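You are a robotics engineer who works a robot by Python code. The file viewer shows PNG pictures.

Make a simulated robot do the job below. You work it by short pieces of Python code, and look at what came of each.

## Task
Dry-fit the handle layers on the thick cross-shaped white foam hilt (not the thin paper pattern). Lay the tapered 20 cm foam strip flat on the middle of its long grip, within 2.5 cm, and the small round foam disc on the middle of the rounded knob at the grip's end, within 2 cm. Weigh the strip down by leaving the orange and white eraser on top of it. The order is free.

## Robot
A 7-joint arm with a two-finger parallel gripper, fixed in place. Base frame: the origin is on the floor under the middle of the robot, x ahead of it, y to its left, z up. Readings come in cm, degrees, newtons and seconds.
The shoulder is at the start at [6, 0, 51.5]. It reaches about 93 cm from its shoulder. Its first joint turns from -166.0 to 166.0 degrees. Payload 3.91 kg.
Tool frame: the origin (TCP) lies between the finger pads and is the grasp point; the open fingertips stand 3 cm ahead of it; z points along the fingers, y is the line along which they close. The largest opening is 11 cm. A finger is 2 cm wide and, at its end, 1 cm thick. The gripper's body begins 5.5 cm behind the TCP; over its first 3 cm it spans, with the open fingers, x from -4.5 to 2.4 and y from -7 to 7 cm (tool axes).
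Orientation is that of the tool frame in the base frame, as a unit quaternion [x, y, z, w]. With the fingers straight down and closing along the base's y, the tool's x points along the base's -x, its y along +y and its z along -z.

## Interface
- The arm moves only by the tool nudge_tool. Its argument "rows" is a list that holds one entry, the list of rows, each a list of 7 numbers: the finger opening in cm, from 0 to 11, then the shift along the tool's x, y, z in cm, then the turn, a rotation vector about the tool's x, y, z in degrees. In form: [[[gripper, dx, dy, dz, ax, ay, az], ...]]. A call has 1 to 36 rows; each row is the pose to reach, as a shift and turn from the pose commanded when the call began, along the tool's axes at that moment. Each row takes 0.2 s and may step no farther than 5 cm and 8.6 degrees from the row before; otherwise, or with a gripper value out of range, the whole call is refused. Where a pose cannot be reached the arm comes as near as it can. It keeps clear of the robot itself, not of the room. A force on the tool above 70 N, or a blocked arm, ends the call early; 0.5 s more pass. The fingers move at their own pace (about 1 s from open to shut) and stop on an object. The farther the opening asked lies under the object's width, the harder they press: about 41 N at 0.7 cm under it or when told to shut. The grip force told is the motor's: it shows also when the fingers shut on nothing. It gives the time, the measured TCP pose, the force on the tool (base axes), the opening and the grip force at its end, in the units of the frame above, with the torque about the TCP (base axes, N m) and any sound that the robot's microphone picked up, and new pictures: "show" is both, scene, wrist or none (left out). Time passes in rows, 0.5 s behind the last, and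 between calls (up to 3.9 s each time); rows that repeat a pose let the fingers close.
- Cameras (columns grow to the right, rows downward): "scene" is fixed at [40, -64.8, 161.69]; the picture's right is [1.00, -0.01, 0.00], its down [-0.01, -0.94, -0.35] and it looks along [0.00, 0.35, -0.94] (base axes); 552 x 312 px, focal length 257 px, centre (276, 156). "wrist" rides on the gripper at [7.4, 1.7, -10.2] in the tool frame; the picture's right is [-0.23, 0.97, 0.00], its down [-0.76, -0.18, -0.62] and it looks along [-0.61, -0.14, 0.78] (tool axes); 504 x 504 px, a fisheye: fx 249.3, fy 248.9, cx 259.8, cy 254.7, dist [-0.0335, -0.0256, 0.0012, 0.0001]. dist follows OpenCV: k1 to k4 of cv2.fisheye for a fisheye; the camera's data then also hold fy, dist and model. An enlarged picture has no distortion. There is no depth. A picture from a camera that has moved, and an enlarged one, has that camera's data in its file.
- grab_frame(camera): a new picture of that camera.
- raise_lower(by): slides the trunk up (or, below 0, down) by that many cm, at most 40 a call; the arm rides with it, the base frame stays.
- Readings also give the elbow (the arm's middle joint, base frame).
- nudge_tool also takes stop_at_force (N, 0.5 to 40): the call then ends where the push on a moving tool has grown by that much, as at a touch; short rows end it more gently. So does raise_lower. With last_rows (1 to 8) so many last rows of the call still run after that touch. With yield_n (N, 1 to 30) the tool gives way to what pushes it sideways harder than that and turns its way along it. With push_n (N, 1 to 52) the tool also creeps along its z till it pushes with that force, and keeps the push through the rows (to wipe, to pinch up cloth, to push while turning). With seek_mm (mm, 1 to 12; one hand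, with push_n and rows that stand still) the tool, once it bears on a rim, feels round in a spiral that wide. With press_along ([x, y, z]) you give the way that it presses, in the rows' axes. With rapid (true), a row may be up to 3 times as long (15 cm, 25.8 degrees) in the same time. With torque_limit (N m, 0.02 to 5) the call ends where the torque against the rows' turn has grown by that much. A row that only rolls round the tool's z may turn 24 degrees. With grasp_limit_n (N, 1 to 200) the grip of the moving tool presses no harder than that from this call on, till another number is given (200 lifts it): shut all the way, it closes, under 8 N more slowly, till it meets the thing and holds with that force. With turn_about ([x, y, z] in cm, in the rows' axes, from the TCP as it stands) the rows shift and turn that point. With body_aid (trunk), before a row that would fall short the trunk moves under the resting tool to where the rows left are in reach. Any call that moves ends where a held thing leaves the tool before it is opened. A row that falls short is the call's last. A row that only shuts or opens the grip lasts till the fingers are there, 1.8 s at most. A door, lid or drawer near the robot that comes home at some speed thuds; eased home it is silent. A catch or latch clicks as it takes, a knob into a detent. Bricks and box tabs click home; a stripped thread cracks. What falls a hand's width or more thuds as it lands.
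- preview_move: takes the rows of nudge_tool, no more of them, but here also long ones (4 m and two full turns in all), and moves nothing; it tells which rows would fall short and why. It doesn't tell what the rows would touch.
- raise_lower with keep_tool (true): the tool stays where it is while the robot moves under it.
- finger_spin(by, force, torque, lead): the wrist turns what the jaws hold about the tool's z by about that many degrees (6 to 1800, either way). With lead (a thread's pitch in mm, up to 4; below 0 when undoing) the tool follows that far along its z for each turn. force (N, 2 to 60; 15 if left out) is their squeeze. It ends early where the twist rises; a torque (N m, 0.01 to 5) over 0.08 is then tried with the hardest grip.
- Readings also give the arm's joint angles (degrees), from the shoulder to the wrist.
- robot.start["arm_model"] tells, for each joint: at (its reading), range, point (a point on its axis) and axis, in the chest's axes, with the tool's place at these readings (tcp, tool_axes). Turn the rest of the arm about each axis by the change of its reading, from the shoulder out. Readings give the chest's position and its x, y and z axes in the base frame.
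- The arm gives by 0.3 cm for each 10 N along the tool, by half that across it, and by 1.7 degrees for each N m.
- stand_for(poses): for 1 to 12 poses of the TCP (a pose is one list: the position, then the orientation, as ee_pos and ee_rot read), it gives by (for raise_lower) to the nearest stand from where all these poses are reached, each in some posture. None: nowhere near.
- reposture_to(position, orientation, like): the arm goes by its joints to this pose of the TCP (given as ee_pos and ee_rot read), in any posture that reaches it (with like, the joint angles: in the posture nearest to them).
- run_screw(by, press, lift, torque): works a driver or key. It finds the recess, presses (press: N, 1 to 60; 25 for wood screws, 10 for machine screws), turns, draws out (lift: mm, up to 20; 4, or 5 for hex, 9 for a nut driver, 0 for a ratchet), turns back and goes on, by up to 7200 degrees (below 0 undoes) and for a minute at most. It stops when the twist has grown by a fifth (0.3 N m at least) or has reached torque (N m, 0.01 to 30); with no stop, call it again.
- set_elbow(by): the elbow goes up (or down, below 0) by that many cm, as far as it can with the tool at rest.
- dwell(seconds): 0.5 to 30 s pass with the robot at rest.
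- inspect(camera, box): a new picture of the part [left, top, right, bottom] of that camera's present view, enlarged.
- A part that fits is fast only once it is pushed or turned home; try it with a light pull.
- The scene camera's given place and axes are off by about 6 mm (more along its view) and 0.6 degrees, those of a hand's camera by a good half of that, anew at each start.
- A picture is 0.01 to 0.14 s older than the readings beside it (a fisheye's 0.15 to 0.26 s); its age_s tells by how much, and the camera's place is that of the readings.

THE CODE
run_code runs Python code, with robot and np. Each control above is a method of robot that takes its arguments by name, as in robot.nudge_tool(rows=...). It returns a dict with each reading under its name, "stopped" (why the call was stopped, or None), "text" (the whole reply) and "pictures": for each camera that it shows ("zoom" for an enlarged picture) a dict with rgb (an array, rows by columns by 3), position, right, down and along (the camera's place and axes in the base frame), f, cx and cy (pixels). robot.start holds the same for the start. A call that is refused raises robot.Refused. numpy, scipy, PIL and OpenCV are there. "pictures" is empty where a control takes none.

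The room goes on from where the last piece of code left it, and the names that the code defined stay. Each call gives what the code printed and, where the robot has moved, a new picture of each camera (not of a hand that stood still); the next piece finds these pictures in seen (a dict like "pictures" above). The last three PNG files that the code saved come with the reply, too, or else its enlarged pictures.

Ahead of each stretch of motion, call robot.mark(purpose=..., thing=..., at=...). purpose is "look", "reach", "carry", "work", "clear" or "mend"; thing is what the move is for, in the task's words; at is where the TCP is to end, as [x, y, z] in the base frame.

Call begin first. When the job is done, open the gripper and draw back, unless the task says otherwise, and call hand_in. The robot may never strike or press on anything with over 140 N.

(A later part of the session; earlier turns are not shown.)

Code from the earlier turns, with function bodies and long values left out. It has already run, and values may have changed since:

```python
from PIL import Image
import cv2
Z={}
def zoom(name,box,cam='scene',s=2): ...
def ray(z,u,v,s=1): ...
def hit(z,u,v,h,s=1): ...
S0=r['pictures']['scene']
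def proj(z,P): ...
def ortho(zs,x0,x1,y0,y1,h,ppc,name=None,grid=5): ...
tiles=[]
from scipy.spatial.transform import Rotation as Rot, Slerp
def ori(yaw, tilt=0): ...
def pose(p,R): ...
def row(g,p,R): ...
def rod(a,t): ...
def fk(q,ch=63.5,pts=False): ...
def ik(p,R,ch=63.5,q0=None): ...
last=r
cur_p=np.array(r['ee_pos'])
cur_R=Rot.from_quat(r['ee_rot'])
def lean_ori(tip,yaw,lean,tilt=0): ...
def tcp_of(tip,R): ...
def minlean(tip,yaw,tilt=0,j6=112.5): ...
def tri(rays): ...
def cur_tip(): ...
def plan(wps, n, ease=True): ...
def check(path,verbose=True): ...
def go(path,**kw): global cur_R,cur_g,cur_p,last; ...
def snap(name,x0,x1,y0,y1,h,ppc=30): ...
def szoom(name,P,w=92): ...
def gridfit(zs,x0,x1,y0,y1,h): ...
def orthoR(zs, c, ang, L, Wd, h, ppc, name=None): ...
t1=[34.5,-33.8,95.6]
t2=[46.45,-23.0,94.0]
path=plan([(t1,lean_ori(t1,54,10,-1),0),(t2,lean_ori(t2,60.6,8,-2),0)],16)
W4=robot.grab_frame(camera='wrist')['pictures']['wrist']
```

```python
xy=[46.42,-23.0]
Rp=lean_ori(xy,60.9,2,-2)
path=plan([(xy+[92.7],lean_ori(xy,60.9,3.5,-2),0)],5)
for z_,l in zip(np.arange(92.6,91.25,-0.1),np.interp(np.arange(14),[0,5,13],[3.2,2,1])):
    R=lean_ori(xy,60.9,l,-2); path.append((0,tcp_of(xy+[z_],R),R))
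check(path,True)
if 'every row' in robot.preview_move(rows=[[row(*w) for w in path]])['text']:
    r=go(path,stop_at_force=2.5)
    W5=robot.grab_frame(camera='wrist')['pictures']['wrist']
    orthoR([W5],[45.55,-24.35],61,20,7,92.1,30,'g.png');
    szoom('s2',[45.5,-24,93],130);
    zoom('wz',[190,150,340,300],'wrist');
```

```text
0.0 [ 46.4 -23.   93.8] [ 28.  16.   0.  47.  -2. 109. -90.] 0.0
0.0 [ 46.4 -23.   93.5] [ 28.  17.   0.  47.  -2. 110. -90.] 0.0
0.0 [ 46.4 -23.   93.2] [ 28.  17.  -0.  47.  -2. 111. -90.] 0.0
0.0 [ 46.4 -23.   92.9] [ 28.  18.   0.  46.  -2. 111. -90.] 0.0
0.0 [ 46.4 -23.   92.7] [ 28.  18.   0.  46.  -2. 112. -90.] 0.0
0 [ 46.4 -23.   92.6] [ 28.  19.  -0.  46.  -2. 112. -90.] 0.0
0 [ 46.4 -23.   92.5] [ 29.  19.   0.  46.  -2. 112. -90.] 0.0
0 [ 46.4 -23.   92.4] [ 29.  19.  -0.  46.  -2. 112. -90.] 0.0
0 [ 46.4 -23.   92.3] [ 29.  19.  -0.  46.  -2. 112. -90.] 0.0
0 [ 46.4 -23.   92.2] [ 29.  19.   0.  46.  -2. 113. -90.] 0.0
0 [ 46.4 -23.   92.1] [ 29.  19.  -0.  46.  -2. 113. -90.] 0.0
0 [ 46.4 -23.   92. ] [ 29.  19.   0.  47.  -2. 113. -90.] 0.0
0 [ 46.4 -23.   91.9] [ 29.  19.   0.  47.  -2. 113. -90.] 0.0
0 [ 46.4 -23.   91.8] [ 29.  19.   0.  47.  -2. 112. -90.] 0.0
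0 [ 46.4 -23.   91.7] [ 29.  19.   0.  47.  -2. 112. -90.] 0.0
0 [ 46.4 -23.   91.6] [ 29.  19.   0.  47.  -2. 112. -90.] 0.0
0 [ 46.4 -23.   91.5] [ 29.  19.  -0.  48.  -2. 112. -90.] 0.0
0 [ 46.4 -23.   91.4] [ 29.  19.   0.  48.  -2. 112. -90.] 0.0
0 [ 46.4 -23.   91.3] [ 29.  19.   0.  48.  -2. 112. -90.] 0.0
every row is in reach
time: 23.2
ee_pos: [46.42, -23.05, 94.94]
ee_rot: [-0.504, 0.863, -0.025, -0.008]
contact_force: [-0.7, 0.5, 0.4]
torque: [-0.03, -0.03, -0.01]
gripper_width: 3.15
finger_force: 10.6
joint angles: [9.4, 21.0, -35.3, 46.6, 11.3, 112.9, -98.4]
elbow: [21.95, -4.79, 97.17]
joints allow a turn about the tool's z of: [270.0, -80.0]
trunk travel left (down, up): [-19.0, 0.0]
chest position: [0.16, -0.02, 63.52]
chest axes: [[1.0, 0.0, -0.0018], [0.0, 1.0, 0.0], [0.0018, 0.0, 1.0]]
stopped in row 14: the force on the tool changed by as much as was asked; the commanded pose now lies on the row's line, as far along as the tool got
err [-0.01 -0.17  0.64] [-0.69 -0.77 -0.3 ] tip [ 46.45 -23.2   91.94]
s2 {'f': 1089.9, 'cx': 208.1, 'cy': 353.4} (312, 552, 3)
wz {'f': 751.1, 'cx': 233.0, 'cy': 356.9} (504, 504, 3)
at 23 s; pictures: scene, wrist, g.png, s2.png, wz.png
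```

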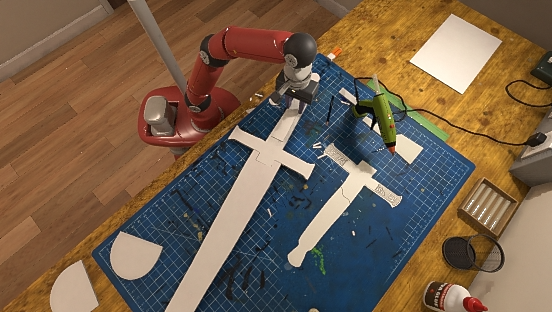

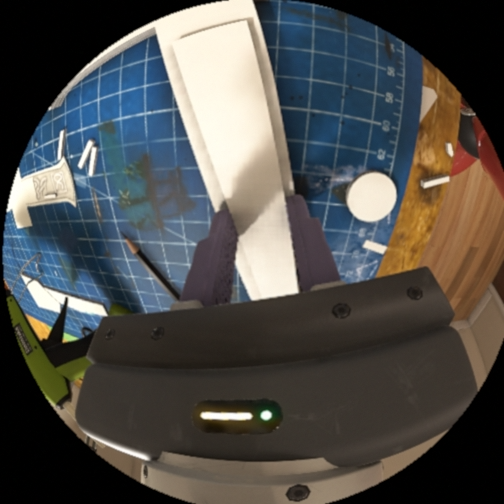

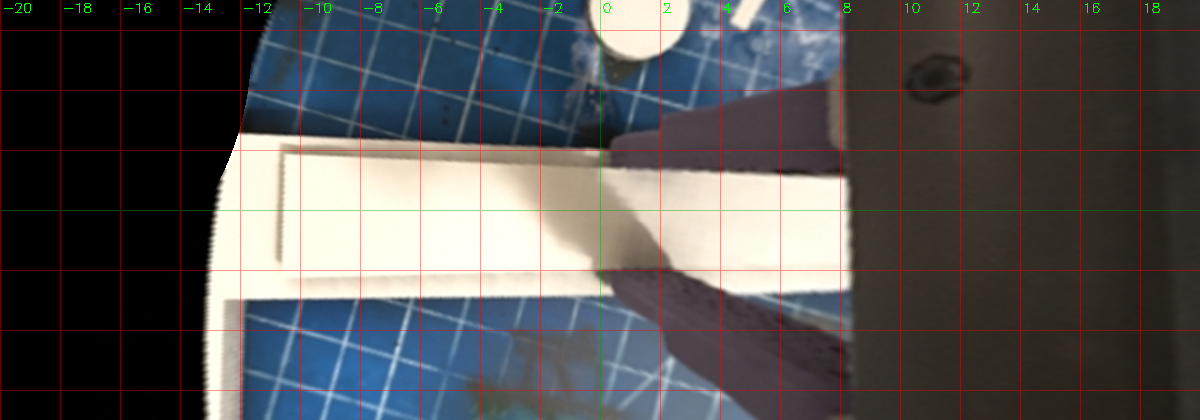

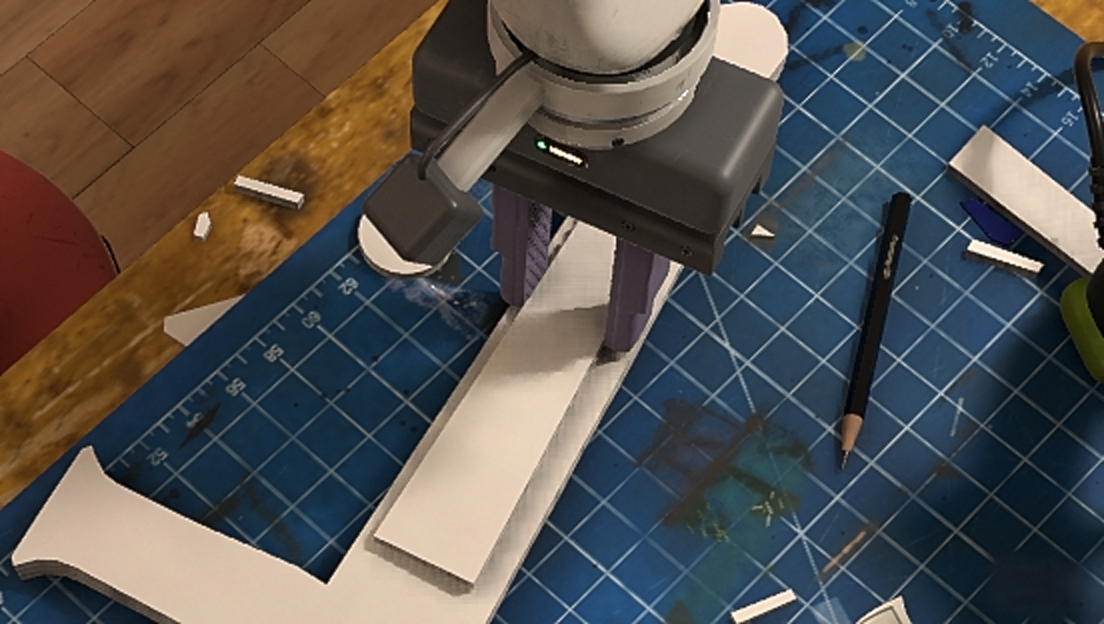

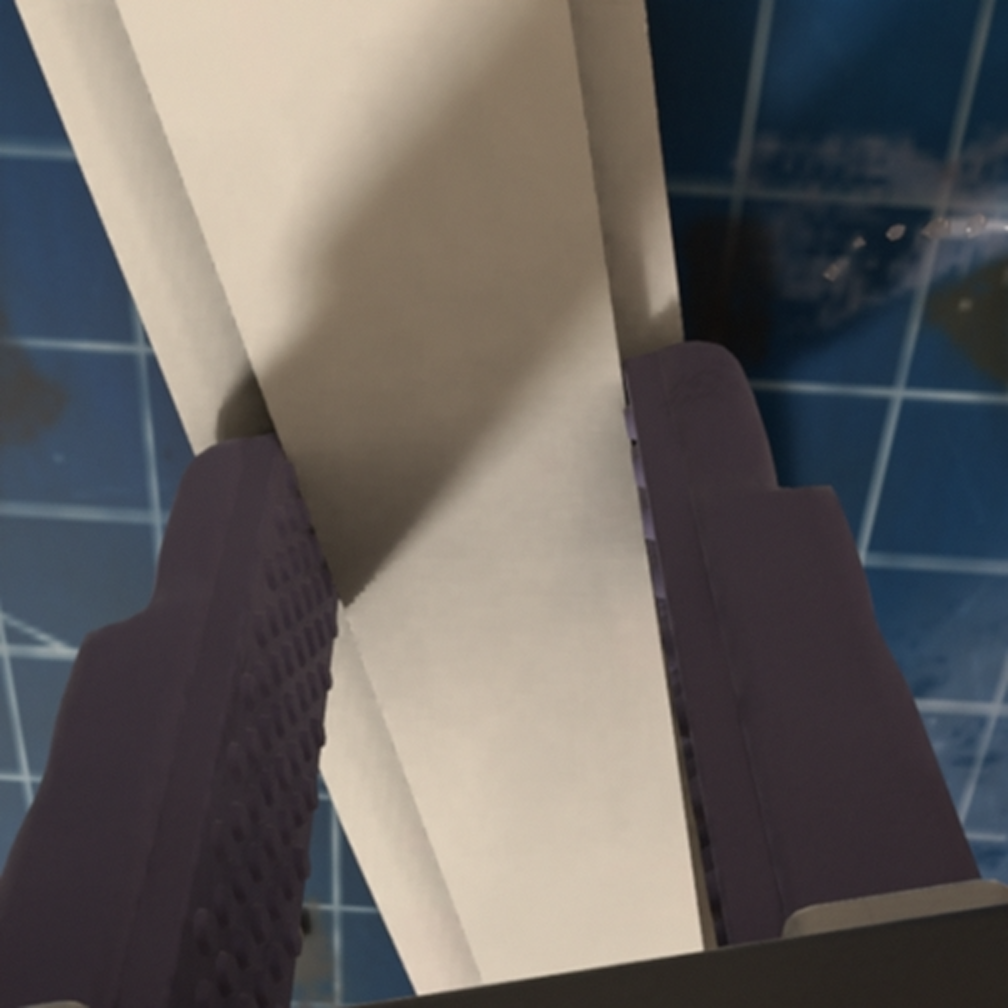

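```python
def blob(zs,c,h,rad=3.0):
    ppc=30; im=ortho(zs,c[0]-rad,c[0]+rad,c[1]-rad,c[1]+rad,h,ppc,None,0)
    g=im[...,0].astype(float); ref=np.median(g[80:100,80:100]); m=(g>ref*.78).astype(np.uint8)
    m=cv2.morphologyEx(m,cv2.MORPH_OPEN,np.ones((7,7)))
    n,lab,st,ce=cv2.connectedComponentsWithStats(m); i=lab[int(rad*ppc),int(rad*ppc)]
    return np.array([c[0]-rad+ce[i][0]/ppc,c[1]+rad-ce[i][1]/ppc]).round(2),round(2*np.sqrt(st[i,4]/np.pi)/ppc,2)
print(blob([W4],[40,-19],91.0),blob([W5],[40,-19],91.0),blob([S0]+tiles,[40,-19],90.6))
dc=blob([W5],[40,-19],91.0)[0]
tp=cur_tip()
robot.mark(purpose='clear',thing='tapered foam strip',at=[float(tp[0]),float(tp[1]),97.0])
r=go([(4.6,cur_p,cur_R)])
robot.mark(purpose='reach',thing='small round foam disc',at=[float(dc[0]),float(dc[1]),93.4])
t1=[tp[0]-.05,tp[1]+.03,93.6]; t2=[44.0,-21.6,94.6]; t3=[dc[0],dc[1],93.6]
path=plan([(t1,lean_ori(t1,60.5,6.5,-2),4.8),(t2,lean_ori(t2,51,6,0),5.1),(t3,lean_ori(t3,32,1.5,2),5.3)],12)
check(path,False)
r=go(path)
W6=snap('w6',28,56,-33,-5,91.0,33)
print(blob([W6],dc,91.0)); gridfit([W6],32,60,-38,-12,90.4)
szoom('s2',[45.5,-24,93],160);
```

```text
(array([ 40.1 , -19.23]), np.float64(3.58)) (array([ 40.2 , -19.25]), np.float64(3.55)) (array([ 40.02, -18.67]), np.float64(3.57))
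time: 23.8
ee_pos: [46.52, -23.03, 94.74]
ee_rot: [-0.505, 0.863, -0.026, -0.008]
contact_force: [0.7, 1.3, 0.1]
mean force: [-0.07, 0.03, 0.21]
torque: [-0.03, 0.0, 0.01]
gripper_width: 4.67
finger_force: 0.1
joint angles: [9.3, 21.0, -35.3, 46.8, 11.2, 112.8, -98.4]
elbow: [21.61, -4.52, 97.35]
joints allow a turn about the tool's z of: [270.0, -80.0]
trunk travel left (down, up): [-19.0, 0.0]
chest position: [0.16, -0.02, 63.52]
chest axes: [[1.0, 0.0, -0.0019], [0.0, 1.0, 0.0], [0.0019, 0.0, 1.0]]
err [ 0.1   0.02 -0.2 ] [-0.1  -0.05  0.1 ] tip [ 46.56 -23.19  91.74]
every row is in reach
time: 26.5
ee_pos: [40.19, -19.29, 96.45]
ee_rot: [-0.278, 0.96, -0.004, 0.024]
contact_force: [0.1, -0.2, -0.5]
torque: [-0.03, -0.06, 0.0]
gripper_width: 5.24
finger_force: 0.0
joint angles: [0.0, 7.4, -37.0, 61.3, 6.9, 110.5, -66.4]
elbow: [14.22, -2.29, 99.96]
joints allow a turn about the tool's z of: [250.0, -100.0]
trunk travel left (down, up): [-19.0, 0.0]
chest position: [0.12, 0.0, 63.52]
chest axes: [[1.0, 0.0, -0.0012], [0.0, 1.0, -0.0003], [0.0012, 0.0003, 1.0]]
err [ 0.15 -0.02 -0.15] [-0.01  0.23  0.28] tip [ 40.33 -19.27  93.45]
(array([ 40.1 , -19.08]), np.float64(3.61))
[[44.035, 1.991], [134.051, 1.976]] height [np.float64(90.32), np.float64(90.21)]
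s2 {'f': 885.5, 'cx': 220.8, 'cy': 314.7} (312, 552, 3)
at 27 s; pictures: scene, wrist, w6.png, s2.png
```

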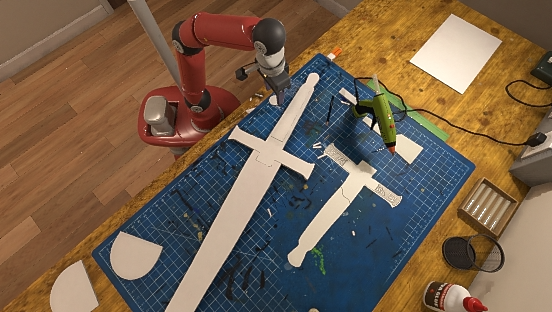

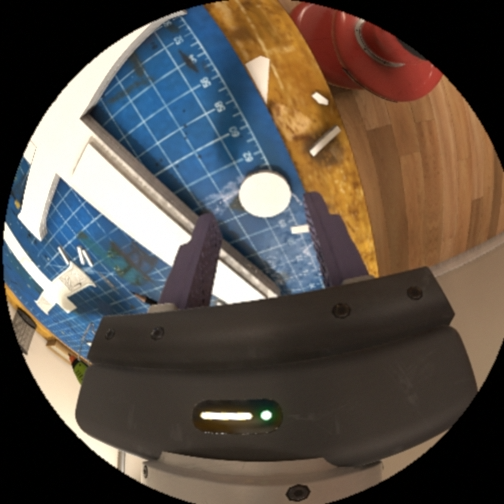

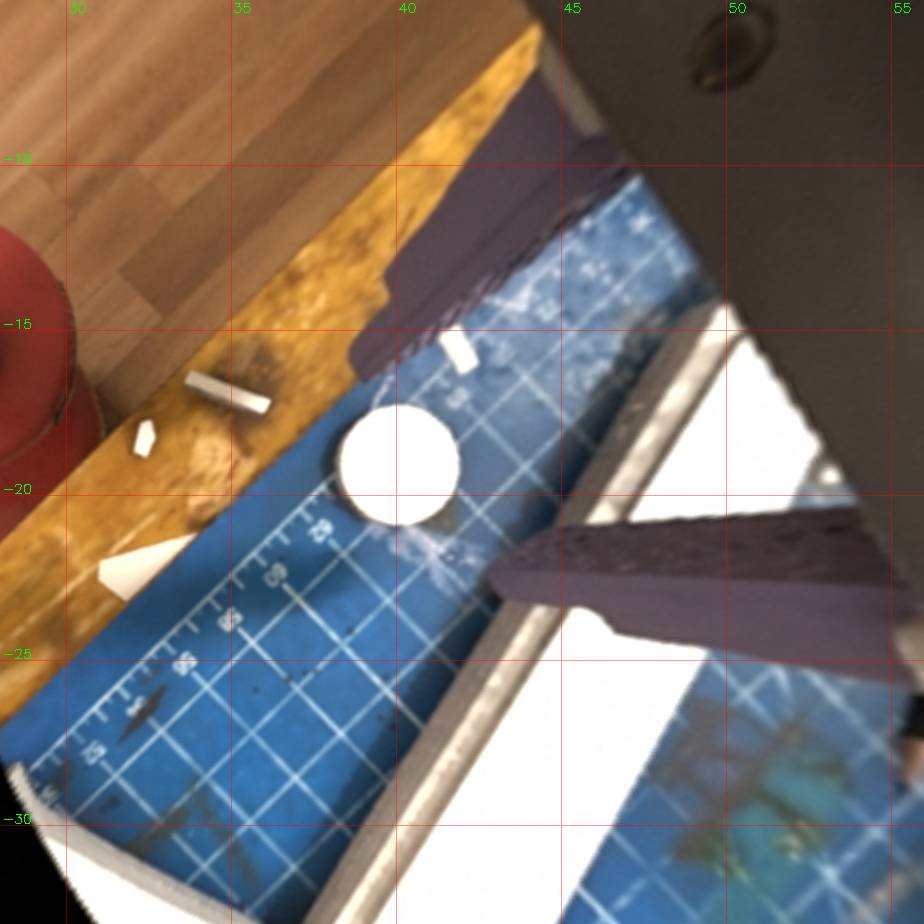

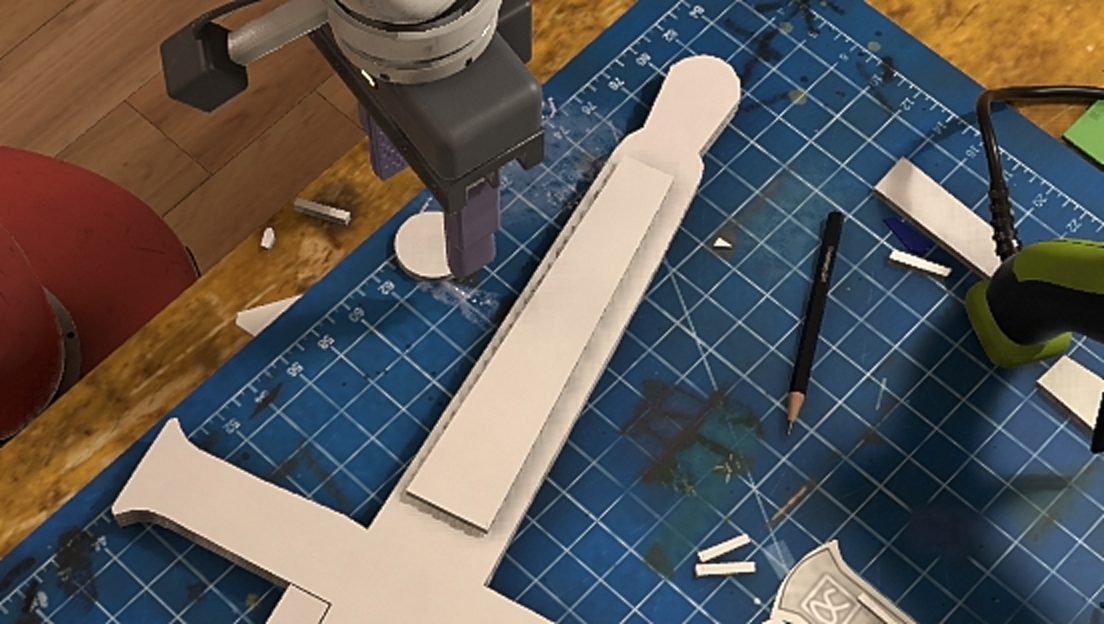

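```python
xy=[40.0,-19.1]; Rd=ori(31,2.5)
path=plan([(xy+[91.0],Rd,5.0)],6)
path+=[(5.0,tcp_of(xy+[z_],Rd),Rd) for z_ in np.arange(90.88,89.6,-0.1)]
r=go(path,stop_at_force=3.5)
W7=snap('w7',32,48,-27,-11,90.8,50)
print(blob([W7],dc,90.8)); gridfit([W7],30,60,-38,-12,90.3)
```

```text
time: 30.1
ee_pos: [39.95, -19.17, 93.36]
ee_rot: [-0.27, 0.963, 0.006, 0.022]
contact_force: [-0.3, 0.7, 0.9]
torque: [0.06, -0.03, 0.02]
gripper_width: 4.94
finger_force: 0.1
joint angles: [-1.5, 4.7, -36.0, 70.0, 5.3, 105.1, -64.2]
elbow: [12.18, -1.99, 100.66]
joints allow a turn about the tool's z of: [240.0, -110.0]
trunk travel left (down, up): [-19.0, 0.0]
chest position: [0.11, 0.0, 63.52]
chest axes: [[1.0, 0.0, -0.001], [0.0, 1.0, -0.0003], [0.001, 0.0003, 1.0]]
stopped in row 15: the force on the tool changed by as much as was asked; the commanded pose now lies on the row's line, as far along as the tool got
err [ 0.06 -0.    0.68] [ 0.04 -0.11  0.32] tip [ 40.07 -19.1   90.36]
(array([ 40.19, -19.23]), np.float64(3.58))
[[44.9, 2.014], [135.3, 1.993]] height [np.float64(90.39), np.float64(90.26)]
at 30 s; pictures: scene, wrist, w7.png
```

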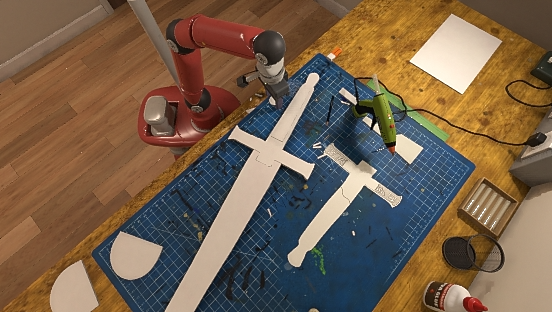

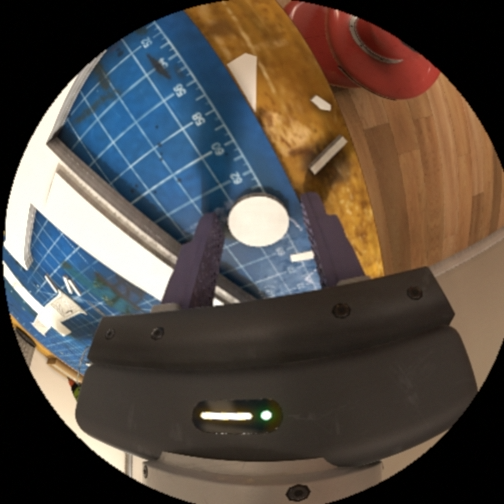

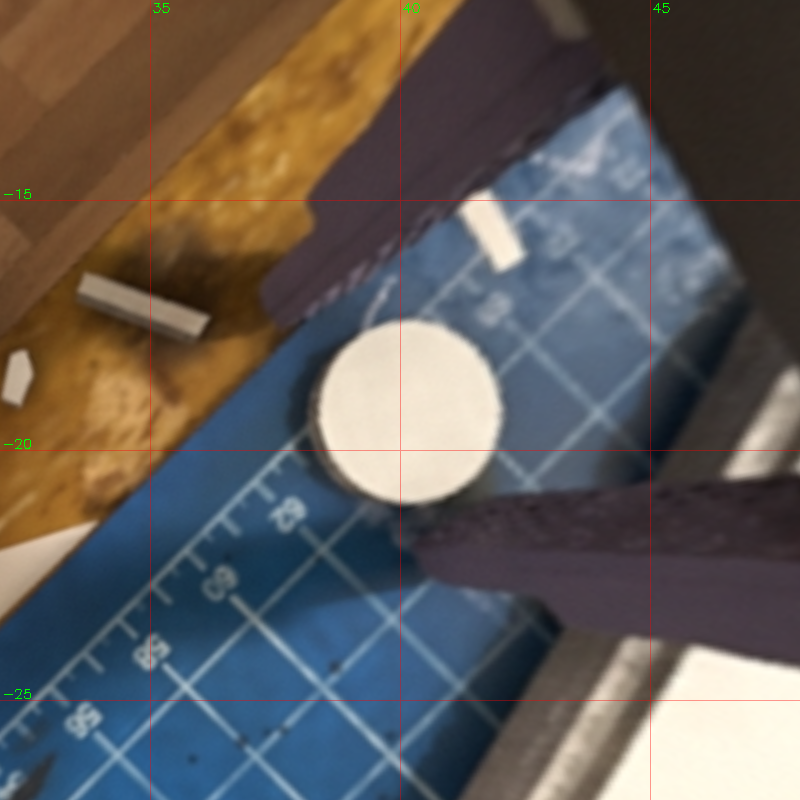

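```python
r=go([(0,cur_p,cur_R)],grasp_limit_n=10)
zoom('wz',[190,150,340,300],'wrist');
e=np.array([np.cos(np.radians(61)),np.sin(np.radians(61))]); n=np.array([-e[1],e[0]])
kn=np.array([45.55,-24.35])+e*(15.15-.3)+n*(-.45); print(kn)
for yw in (10,20,30,40):
  for l in (2,3,4):
    R=lean_ori(kn,yw,l,2.5); print(yw,l,ik(tcp_of(list(kn)+[92.1],R),R)[0].round(1))
```

```text
time: 31.4
ee_pos: [39.96, -19.19, 93.37]
ee_rot: [-0.269, 0.963, 0.009, 0.02]
contact_force: [0.3, 0.0, 2.3]
mean force: [0.3, 0.18, 0.5]
torque: [-0.05, -0.04, 0.04]
gripper_width: 3.49
finger_force: 9.9
joint angles: [-1.3, 4.9, -36.0, 69.7, 5.6, 105.5, -64.4]
elbow: [12.48, -2.31, 100.42]
joints allow a turn about the tool's z of: [240.0, -110.0]
trunk travel left (down, up): [-19.0, 0.0]
chest position: [0.11, -0.01, 63.52]
chest axes: [[1.0, 0.0, -0.001], [0.0, 1.0, -0.0002], [0.001, 0.0002, 1.0]]
err [ 0.01 -0.02  0.01] [ 0.27  0.31 -0.1 ] tip [ 40.06 -19.11  90.37]
wz {'f': 751.1, 'cx': 233.0, 'cy': 356.9} (504, 504, 3)
[ 53.14300173 -11.58006168]
10 2 [ 14.2  21.7  -0.   42.3   1.  111.8 -23.8]
10 3 [ 14.2  20.6   0.   44.    1.  110.1 -23.8]
10 4 [ 14.2  19.5   0.   45.7   1.  108.5 -23.8]
20 2 [ 14.4  21.9  -0.   41.9   1.5 112.2 -33.8]
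20 3 [ 14.4  20.8   0.   43.7   1.5 110.5 -33.8]
20 4 [ 14.4  19.8  -0.   45.4   1.5 108.8 -33.9]
30 2 [ 14.5  22.2   0.   41.4   1.9 112.6 -43.8]
30 3 [ 14.5  21.1  -0.   43.2   1.8 110.9 -43.9]
30 4 [ 14.6  20.   -0.   44.9   1.8 109.2 -43.9]
40 2 [ 14.7  22.6   0.   40.8   2.2 113.2 -53.8]
40 3 [ 14.7  21.4   0.   42.6   2.2 111.5 -53.9]
40 4 [ 14.7  20.4   0.   44.4   2.2 109.8 -53.9]
at 31 s; pictures: scene, wrist, wz.png
```

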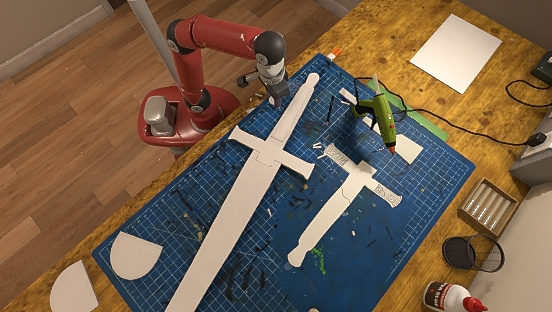

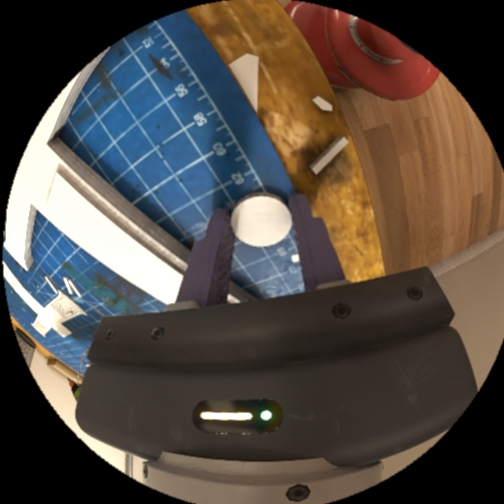

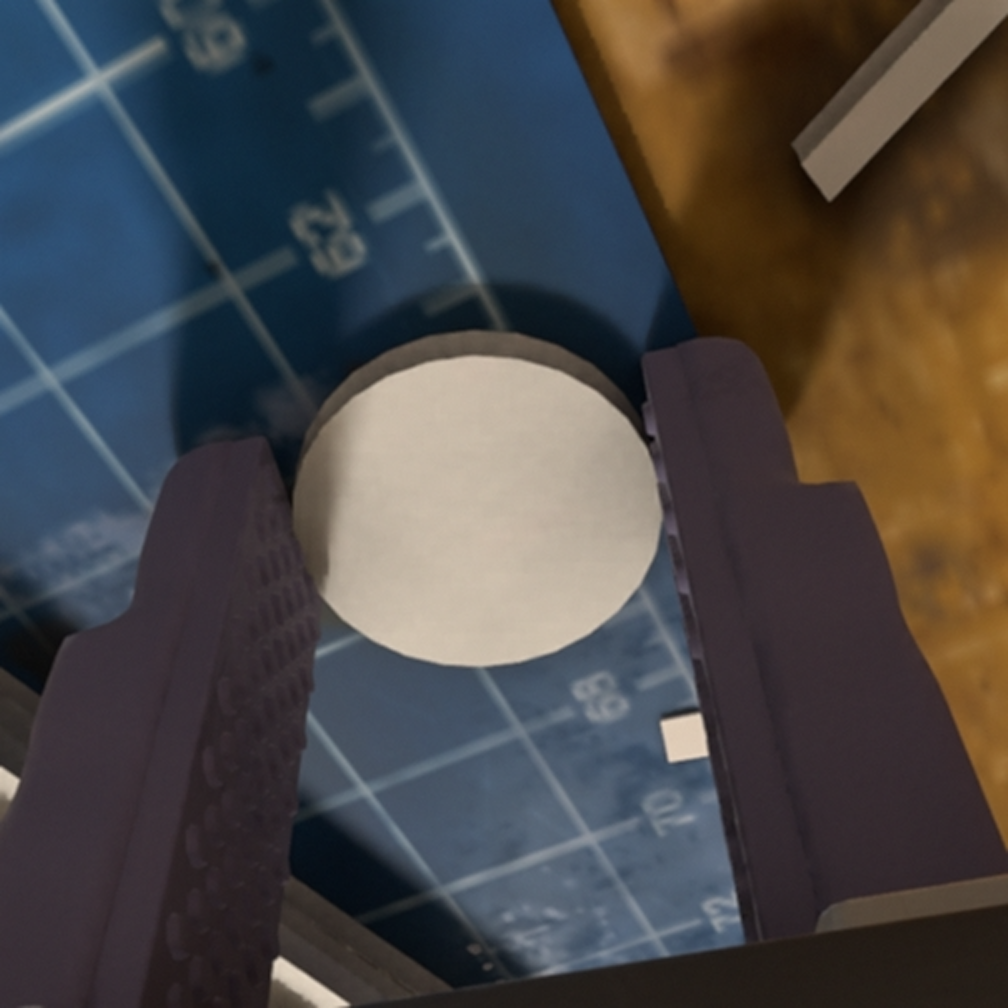

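```python
robot.mark(purpose='carry',thing='small round foam disc',at=[53.0,-11.5,94.8])
tp=cur_tip()
t1=[tp[0]+.2,tp[1]+.15,92.6]; t2=[45.5,-15.5,94.8]; t3=[53.0,-11.45,93.8]
path=plan([(t1,lean_ori(t1,31,0.3,2.5),0),(t2,lean_ori(t2,31,5,2.5),0),(t3,lean_ori(t3,31,7,2.5),0)],14)
check(path,False)
r=go(path)
W8=robot.grab_frame(camera='wrist')['pictures']['wrist']
gridfit([W8],40,68,-28,0,90.3)
orthoR([W8],[45.55,-24.35],61,24,7,91.8,25,'g.png');
szoom('s2',[53,-11,93],92);
ortho([W8],48,70,-14,8,91.2,40,'w8.png');
```

```text
every row is in reach
time: 34.6
ee_pos: [52.55, -11.32, 96.8]
ee_rot: [-0.265, 0.961, -0.022, 0.072]
contact_force: [-0.6, 0.2, 0.2]
torque: [-0.01, -0.02, 0.02]
gripper_width: 3.49
finger_force: 10.3
joint angles: [-1.9, 20.8, -31.5, 43.0, 15.6, 110.2, -51.4]
elbow: [22.67, -1.22, 97.46]
joints allow a turn about the tool's z of: [230.0, -120.0]
trunk travel left (down, up): [-19.0, 0.0]
chest position: [0.17, 0.02, 63.52]
chest axes: [[1.0, 0.0, -0.0021], [0.0, 1.0, -0.0006], [0.0021, 0.0006, 1.0]]
err [0.02 0.11 0.04] [ 0.17  0.31 -0.26] tip [ 53.   -11.33  93.83]
[[44.783, 2.011], [134.915, 2.026]] height [np.float64(90.38), np.float64(90.5)]
s2 {'f': 1540.0, 'cx': 48.0, 'cy': 642.0} (312, 552, 3)
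at 35 s; pictures: scene, wrist, g.png, s2.png, w8.png
```

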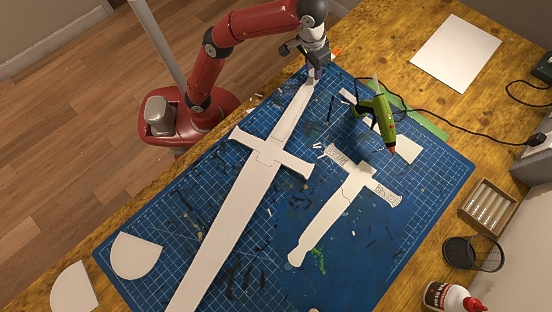

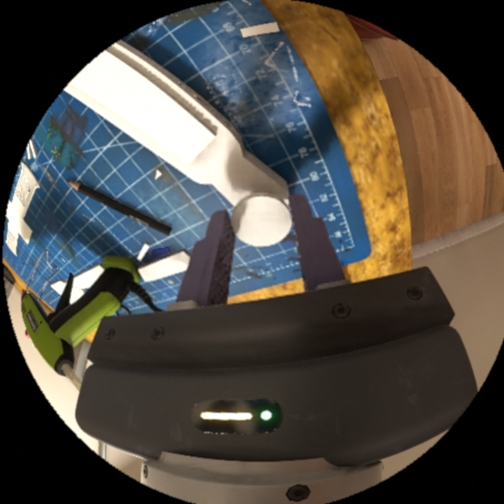

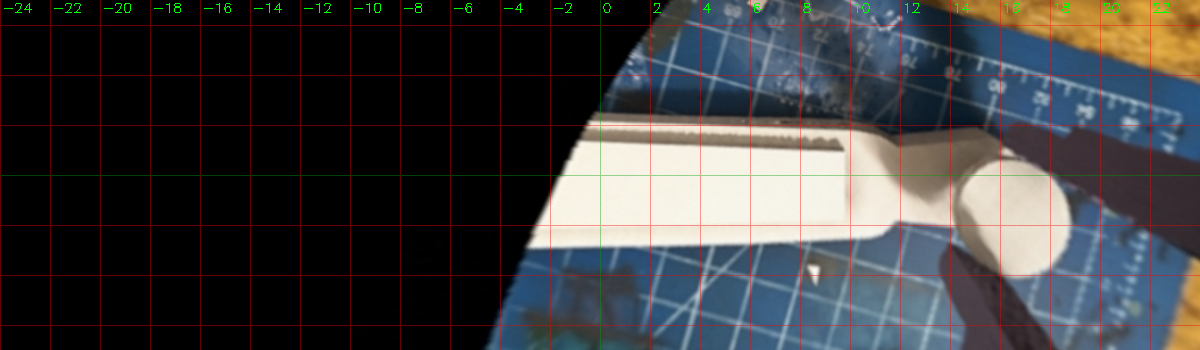

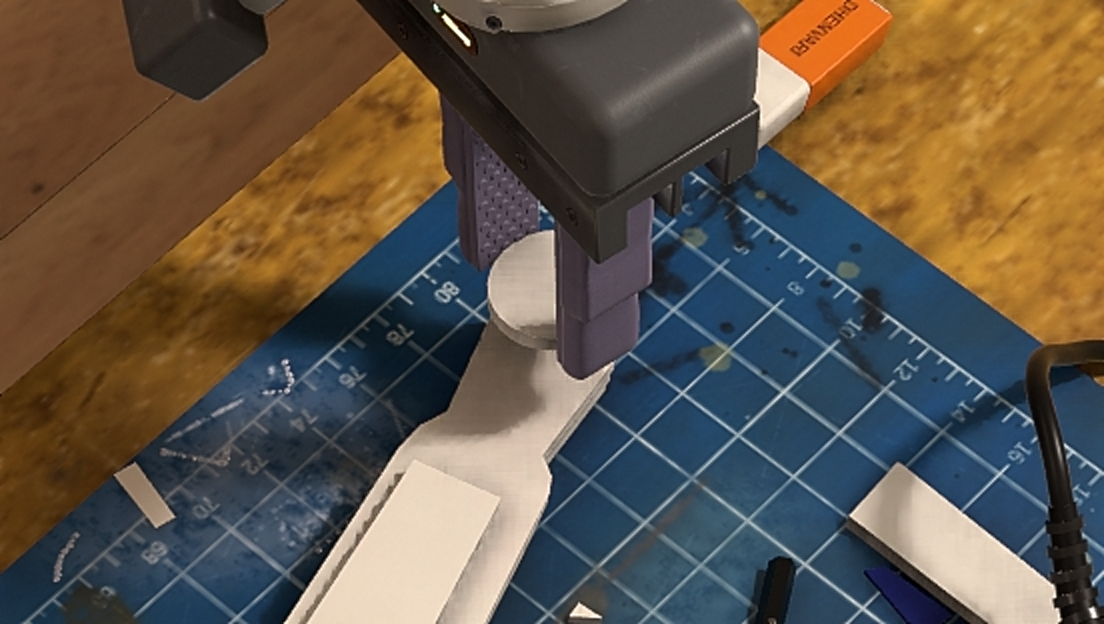

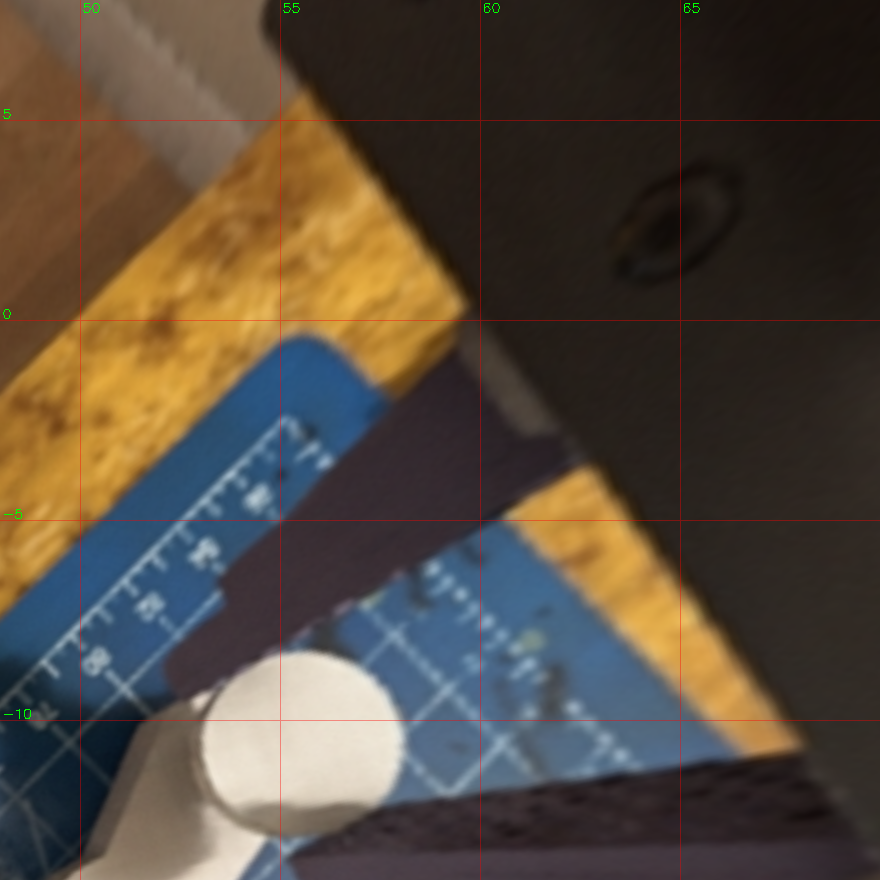

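```python
xy=[53.08,-11.48]
path=plan([(xy+[92.45],lean_ori(xy,31,3.3,2.5),0)],5)
zs=np.arange(92.35,91.1,-0.1)
for z_ in zs:
    R=lean_ori(xy,31,np.interp(z_,[91.1,91.8,92.45],[1,1.7,3.3]),2.5); path.append((0,tcp_of(xy+[z_],R),R))
pv=robot.preview_move(rows=[[row(*w) for w in path]])['text']; print(pv)
if 'every row' in pv:
    r=go(path,stop_at_force=3.5)
    szoom('s2',[53,-11,93],92);
    zoom('wz',[190,150,340,300],'wrist');
```

```text
every row is in reach
time: 37.8
ee_pos: [52.77, -11.4, 94.78]
ee_rot: [-0.266, 0.964, 0.0, 0.031]
contact_force: [1.3, 0.0, 2.2]
torque: [0.04, -0.02, 0.02]
gripper_width: 3.49
finger_force: 9.9
joint angles: [-0.9, 23.5, -31.1, 42.3, 15.7, 113.7, -51.8]
elbow: [23.81, -1.81, 96.33]
joints allow a turn about the tool's z of: [230.0, -130.0]
trunk travel left (down, up): [-19.0, 0.0]
chest position: [0.17, 0.02, 63.52]
chest axes: [[1.0, 0.0, -0.002], [0.0, 1.0, -0.0006], [0.002, 0.0006, 1.0]]
stopped in row 13: the force on the tool changed by as much as was asked; the commanded pose now lies on the row's line, as far along as the tool got
err [-0.14  0.13  0.64] [-0.09 -0.26 -0.17] tip [ 52.95 -11.35  91.79]
s2 {'f': 1540.0, 'cx': 48.0, 'cy': 642.0} (312, 552, 3)
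wz {'f': 751.1, 'cx': 233.0, 'cy': 356.9} (504, 504, 3)
at 38 s; pictures: scene, wrist, s2.png, wz.png
```

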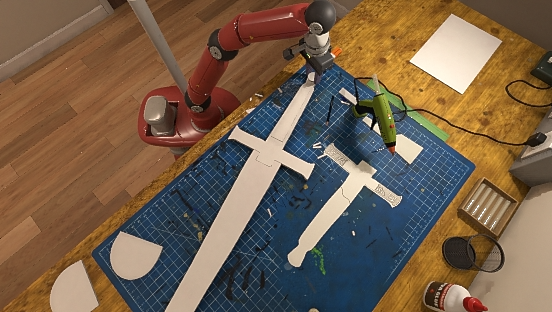

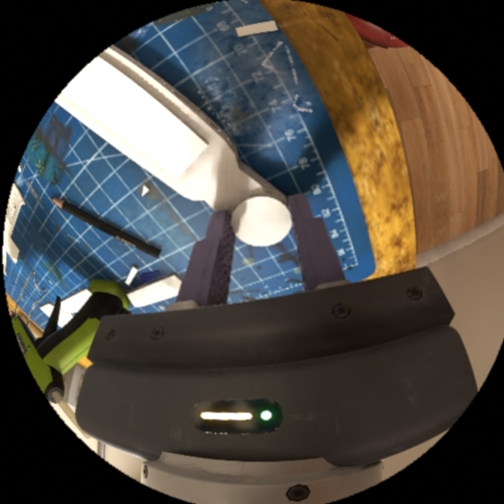

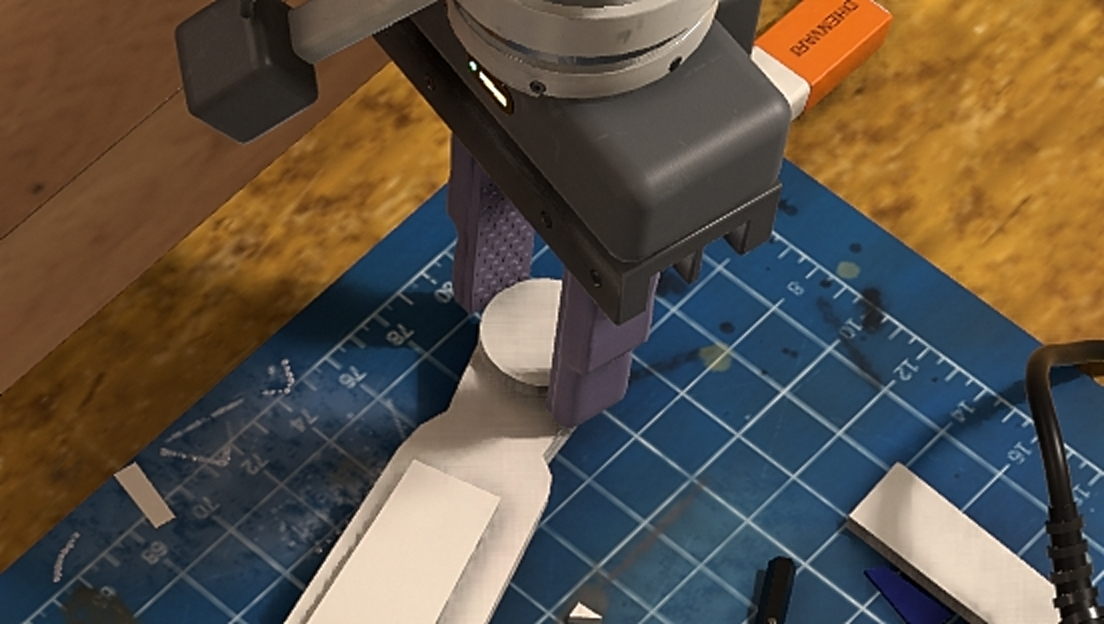

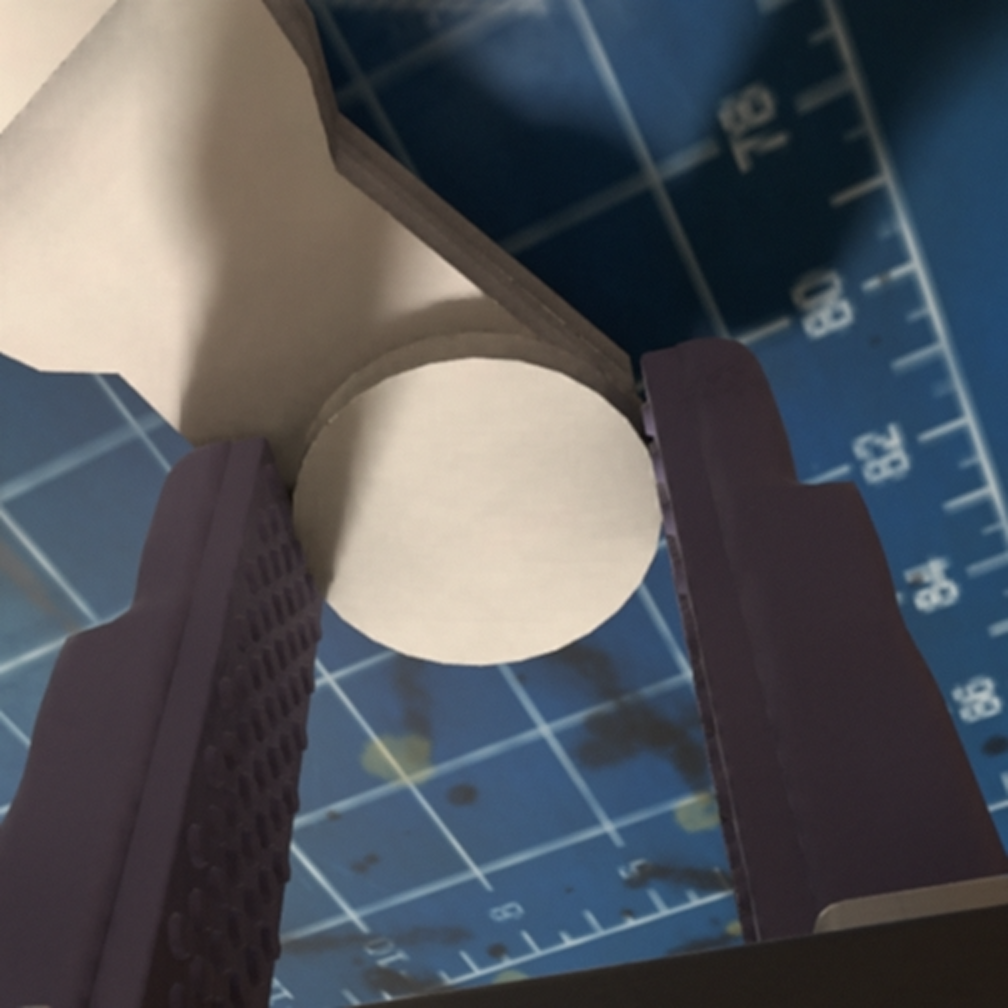

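```python
orthoR([S0]+tiles,[60.75,-0.5],44.5,8,5,91.2,60,'g.png');
uv=proj(W8,[55.25,-2.45,91.2]); print(hit(W8,uv[0],uv[1],90.35),hit(Z['eraser'],582,194,90.1,2))
for t in (16,18,20):
    R=ori(44.5,t); print('grasp',t,ik(tcp_of([61.3,-1,90.55],R),R)[0].round(1))
    for yw in (44.5,50,55,61):
        for l in (0,2,4):
            R=lean_ori([45.7,-24.8],yw,l,t); print(t,yw,l,ik(tcp_of([45.7,-24.8,92.8],R),R)[0].round(1))
tp=cur_tip()
t1=[tp[0],tp[1],93.6]; t2=[56.3,-7.2,94.4]; t3=[60.3,-1.7,93.2]
path=plan([(t1,lean_ori(t1,31,6.5,4),5),(t2,lean_ori(t2,37,9,13),5),(t3,lean_ori(t3,44.5,6,19),5)],14)
check(path)
```

```text
[55.91283549 -1.80012401 90.35      ] [55.37783306 -1.47966404 90.1       ]
grasp 16 [  6.1  29.5  -0.   33.9  12.7 105.9 -46. ]
16 44.5 0 [ 39.8  18.8  -0.   46.9  17.1 111.7 -77.6]
16 44.5 2 [ 40.   17.    0.   49.8  17.1 108.8 -78.6]
16 44.5 4 [ 40.1  15.3   0.   52.5  17.1 106.  -79.5]
16 50 0 [ 39.9  20.3   0.   44.6  17.5 114.  -82.6]
16 50 2 [ 40.   18.4  -0.   47.6  17.4 111.  -83.6]
16 50 4 [ 40.1  16.6   0.   50.5  17.4 108.2 -84.6]
16 55 0 [ 39.8  21.7  -0.   42.4  17.7 116.1 -87. ]
16 55 2 [ 40.   19.7   0.   45.5  17.6 113.1 -88.1]
16 55 4 [ 40.1  17.9   0.   48.5  17.5 110.2 -89.1]
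16 61 0 [ 39.7  23.5   0.   39.6  17.9 118.8 -92.3]
16 61 2 [ 39.9  21.4  -0.   42.9  17.7 115.7 -93.4]
16 61 4 [ 40.   19.5  -0.   46.   17.6 112.7 -94.5]
grasp 18 [  6.8  27.4  -0.   37.9  14.3 102.8 -46.7]
18 44.5 0 [ 40.8  18.4   0.   48.1  19.2 110.9 -78. ]
18 44.5 2 [ 41.   16.6   0.   50.9  19.2 108.1 -79.1]
18 44.5 4 [ 41.1  14.9   0.   53.5  19.2 105.3 -80.1]
18 50 0 [ 40.8  20.    0.   45.6  19.6 113.4 -82.8]
18 50 2 [ 41.   18.1  -0.   48.5  19.5 110.5 -83.9]
18 50 4 [ 41.2  16.4   0.   51.3  19.5 107.7 -85. ]
18 55 0 [ 40.8  21.5   0.   43.2  19.9 115.7 -87.2]
18 55 2 [ 40.9  19.6  -0.   46.2  19.8 112.8 -88.3]
18 55 4 [ 41.1  17.8  -0.   49.1  19.7 110.  -89.4]
18 61 0 [ 40.7  23.5  -0.   40.   20.1 118.7 -92.3]
18 61 2 [ 40.8  21.5  -0.   43.3  19.9 115.7 -93.5]
18 61 4 [ 41.   19.6   0.   46.3  19.8 112.8 -94.7]
grasp 20 [  7.5  25.6  -0.   41.5  15.8  99.9 -47.5]
20 44.5 0 [ 41.8  17.9  -0.   49.3  21.2 110.1 -78.4]
20 44.5 2 [ 42.   16.2  -0.   52.   21.3 107.4 -79.6]
20 44.5 4 [ 42.1  14.5   0.   54.6  21.3 104.7 -80.7]
20 50 0 [ 41.8  19.6  -0.   46.6  21.7 112.8 -83.1]
20 50 2 [ 42.   17.9   0.   49.4  21.6 110.  -84.4]
20 50 4 [ 42.1  16.2  -0.   52.1  21.7 107.3 -85.5]
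20 55 0 [ 41.7  21.3   0.   44.   22.  115.4 -87.3]
20 55 2 [ 41.9  19.5  -0.   46.9  21.9 112.5 -88.6]
20 55 4 [ 42.1  17.7  -0.   49.7  21.8 109.8 -89.8]
20 61 0 [ 41.6  23.5   0.   40.6  22.3 118.6 -92.3]
20 61 2 [ 41.7  21.5   0.   43.7  22.  115.6 -93.6]
20 61 4 [ 41.9  19.6  -0.   46.7  21.9 112.8 -94.9]
1.1 [ 52.9 -11.4  92.3] [ 14.  21.   0.  43.   2. 111. -44.] 0.0
2.8 [ 52.9 -11.4  93. ] [ 15.  20.  -0.  44.   2. 110. -45.] 0.0
4.9 [ 52.9 -11.4  93.6] [ 15.  18.  -0.  46.   3. 107. -45.] 0.0
5.0 [ 53.2 -11.1  93.9] [ 15.  16.  -0.  48.   4. 104. -45.] 0.0
5.0 [ 53.8 -10.3  94.1] [ 15.  15.   0.  50.   6. 101. -46.] 0.0
5.0 [54.8 -9.1 94.3] [ 14.  15.  -0.  50.   8.  99. -47.] 0.0
5.0 [55.8 -7.9 94.4] [ 13.  15.  -0.  50.  10.  97. -47.] 0.0
5.0 [56.6 -6.7 94.4] [ 13.  16.   0.  49.  11.  97. -48.] 0.0
5.0 [57.5 -5.7 94.3] [ 12.  17.  -0.  48.  12.  97. -48.] 0.0
5.0 [58.2 -4.6 94.1] [ 11.  18.   0.  47.  13.  97. -49.] 0.0
5.0 [58.9 -3.7 93.9] [ 10.  19.  -0.  46.  14.  97. -49.] 0.0
5.0 [59.5 -2.8 93.6] [  9.  20.   0.  46.  15.  96. -49.] 0.0
5.0 [60.  -2.2 93.4] [  9.  21.  -0.  45.  15.  96. -49.] 0.0
5.0 [60.3 -1.7 93.2] [  8.  21.  -0.  45.  16.  96. -49.] 0.0
every row is in reach
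at 38 s; pictures: scene, wrist, g.png
```

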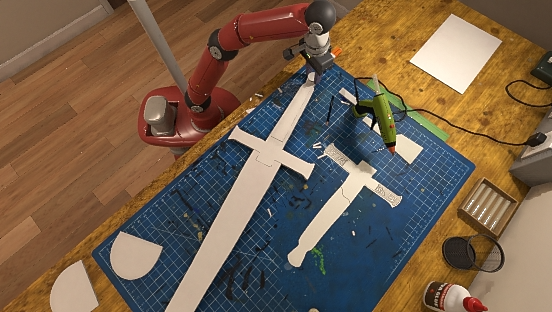

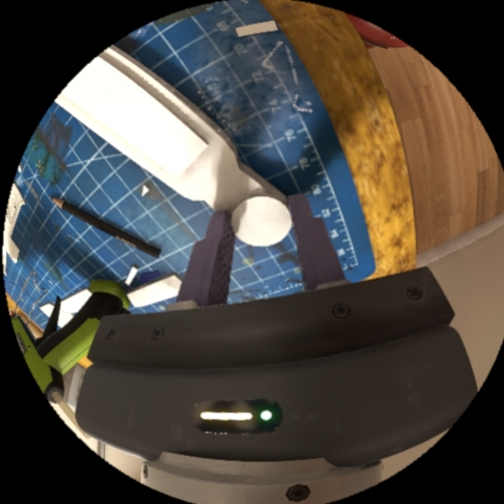

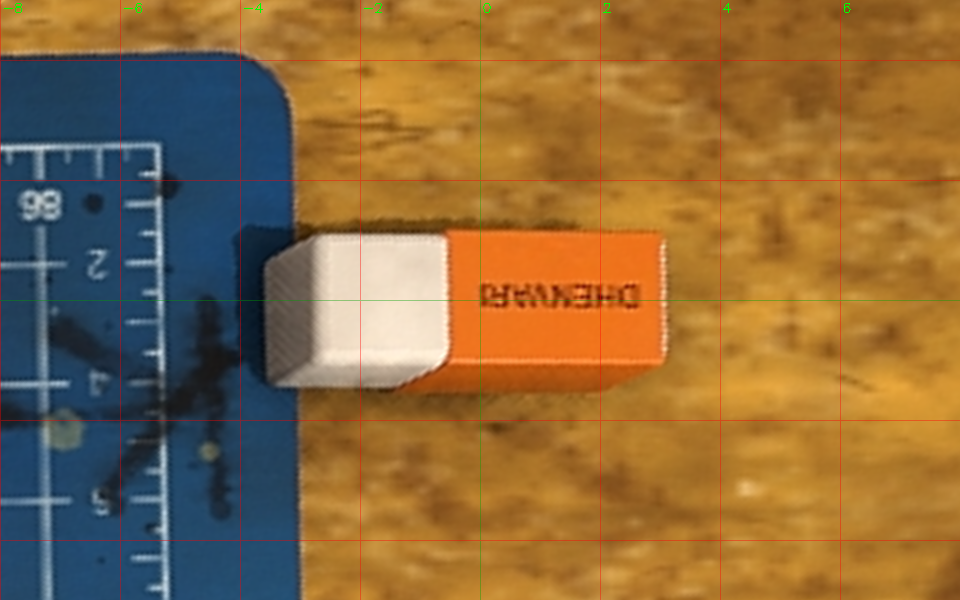

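```python
tp=cur_tip()
robot.mark(purpose='clear',thing='small round foam disc',at=[float(tp[0]),float(tp[1]),96.6])
r=go([(5.0,cur_p,cur_R)])
robot.mark(purpose='reach',thing='orange and white eraser',at=[60.6,-1.4,93.3])
t1=[tp[0],tp[1],93.6]; t2=[56.3,-7.2,94.4]; t3=[60.5,-1.4,93.0]
path=plan([(t1,lean_ori(t1,31,6,3.5),5),(t2,lean_ori(t2,37,7,11),5),(t3,lean_ori(t3,44.5,4,18),4.6)],14)
check(path,False)
r=go(path)
W9=robot.grab_frame(camera='wrist')['pictures']['wrist']
gridfit([W9],40,68,-28,0,90.3)
orthoR([W9],[61.3,-0.75],44.5,8,5,91.3,60,'g.png');
szoom('s2',[55,-8,92],92);
```

```text
time: 38.3
ee_pos: [52.77, -11.44, 94.81]
ee_rot: [-0.265, 0.964, -0.002, 0.03]
contact_force: [-0.2, 0.2, -0.6]
mean force: [0.18, 0.02, 0.97]
torque: [-0.01, -0.01, 0.0]
gripper_width: 5.0
finger_force: 0.1
joint angles: [-0.7, 23.6, -31.1, 42.0, 15.7, 114.0, -51.8]
elbow: [23.88, -1.39, 96.74]
joints allow a turn about the tool's z of: [230.0, -130.0]
trunk travel left (down, up): [-19.0, 0.0]
chest position: [0.18, 0.02, 63.52]
chest axes: [[1.0, 0.0, -0.0022], [0.0, 1.0, -0.0006], [0.0022, 0.0006, 1.0]]
err [ 0.   -0.04  0.03] [-0.25  0.05 -0.12] tip [ 52.95 -11.4   91.82]
every row is in reach
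time: 41.6
ee_pos: [59.58, -2.13, 95.75]
ee_rot: [-0.377, 0.908, 0.045, 0.178]
contact_force: [-0.7, -0.1, 0.4]
torque: [0.0, 0.03, 0.0]
gripper_width: 4.68
finger_force: 0.0
joint angles: [-2.7, 25.2, -23.1, 38.9, 27.4, 102.7, -52.8]
elbow: [25.09, -0.65, 95.74]
joints allow a turn about the tool's z of: [230.0, -120.0]
trunk travel left (down, up): [-19.0, 0.0]
chest position: [0.18, 0.03, 63.52]
chest axes: [[1.0, 0.0, -0.0022], [0.0, 1.0, -0.0008], [0.0022, 0.0008, 1.0]]
err [-0.06 -0.09 -0.05] [ 0.02 -0.21  0.12] tip [60.45 -1.48 92.95]
[[45.406, 1.974], [135.812, 1.973]] height [np.float64(90.14), np.float64(90.13)]
s2 {'f': 1540.0, 'cx': 18.0, 'cy': 678.0} (312, 552, 3)
at 42 s; pictures: scene, wrist, g.png, s2.png
```

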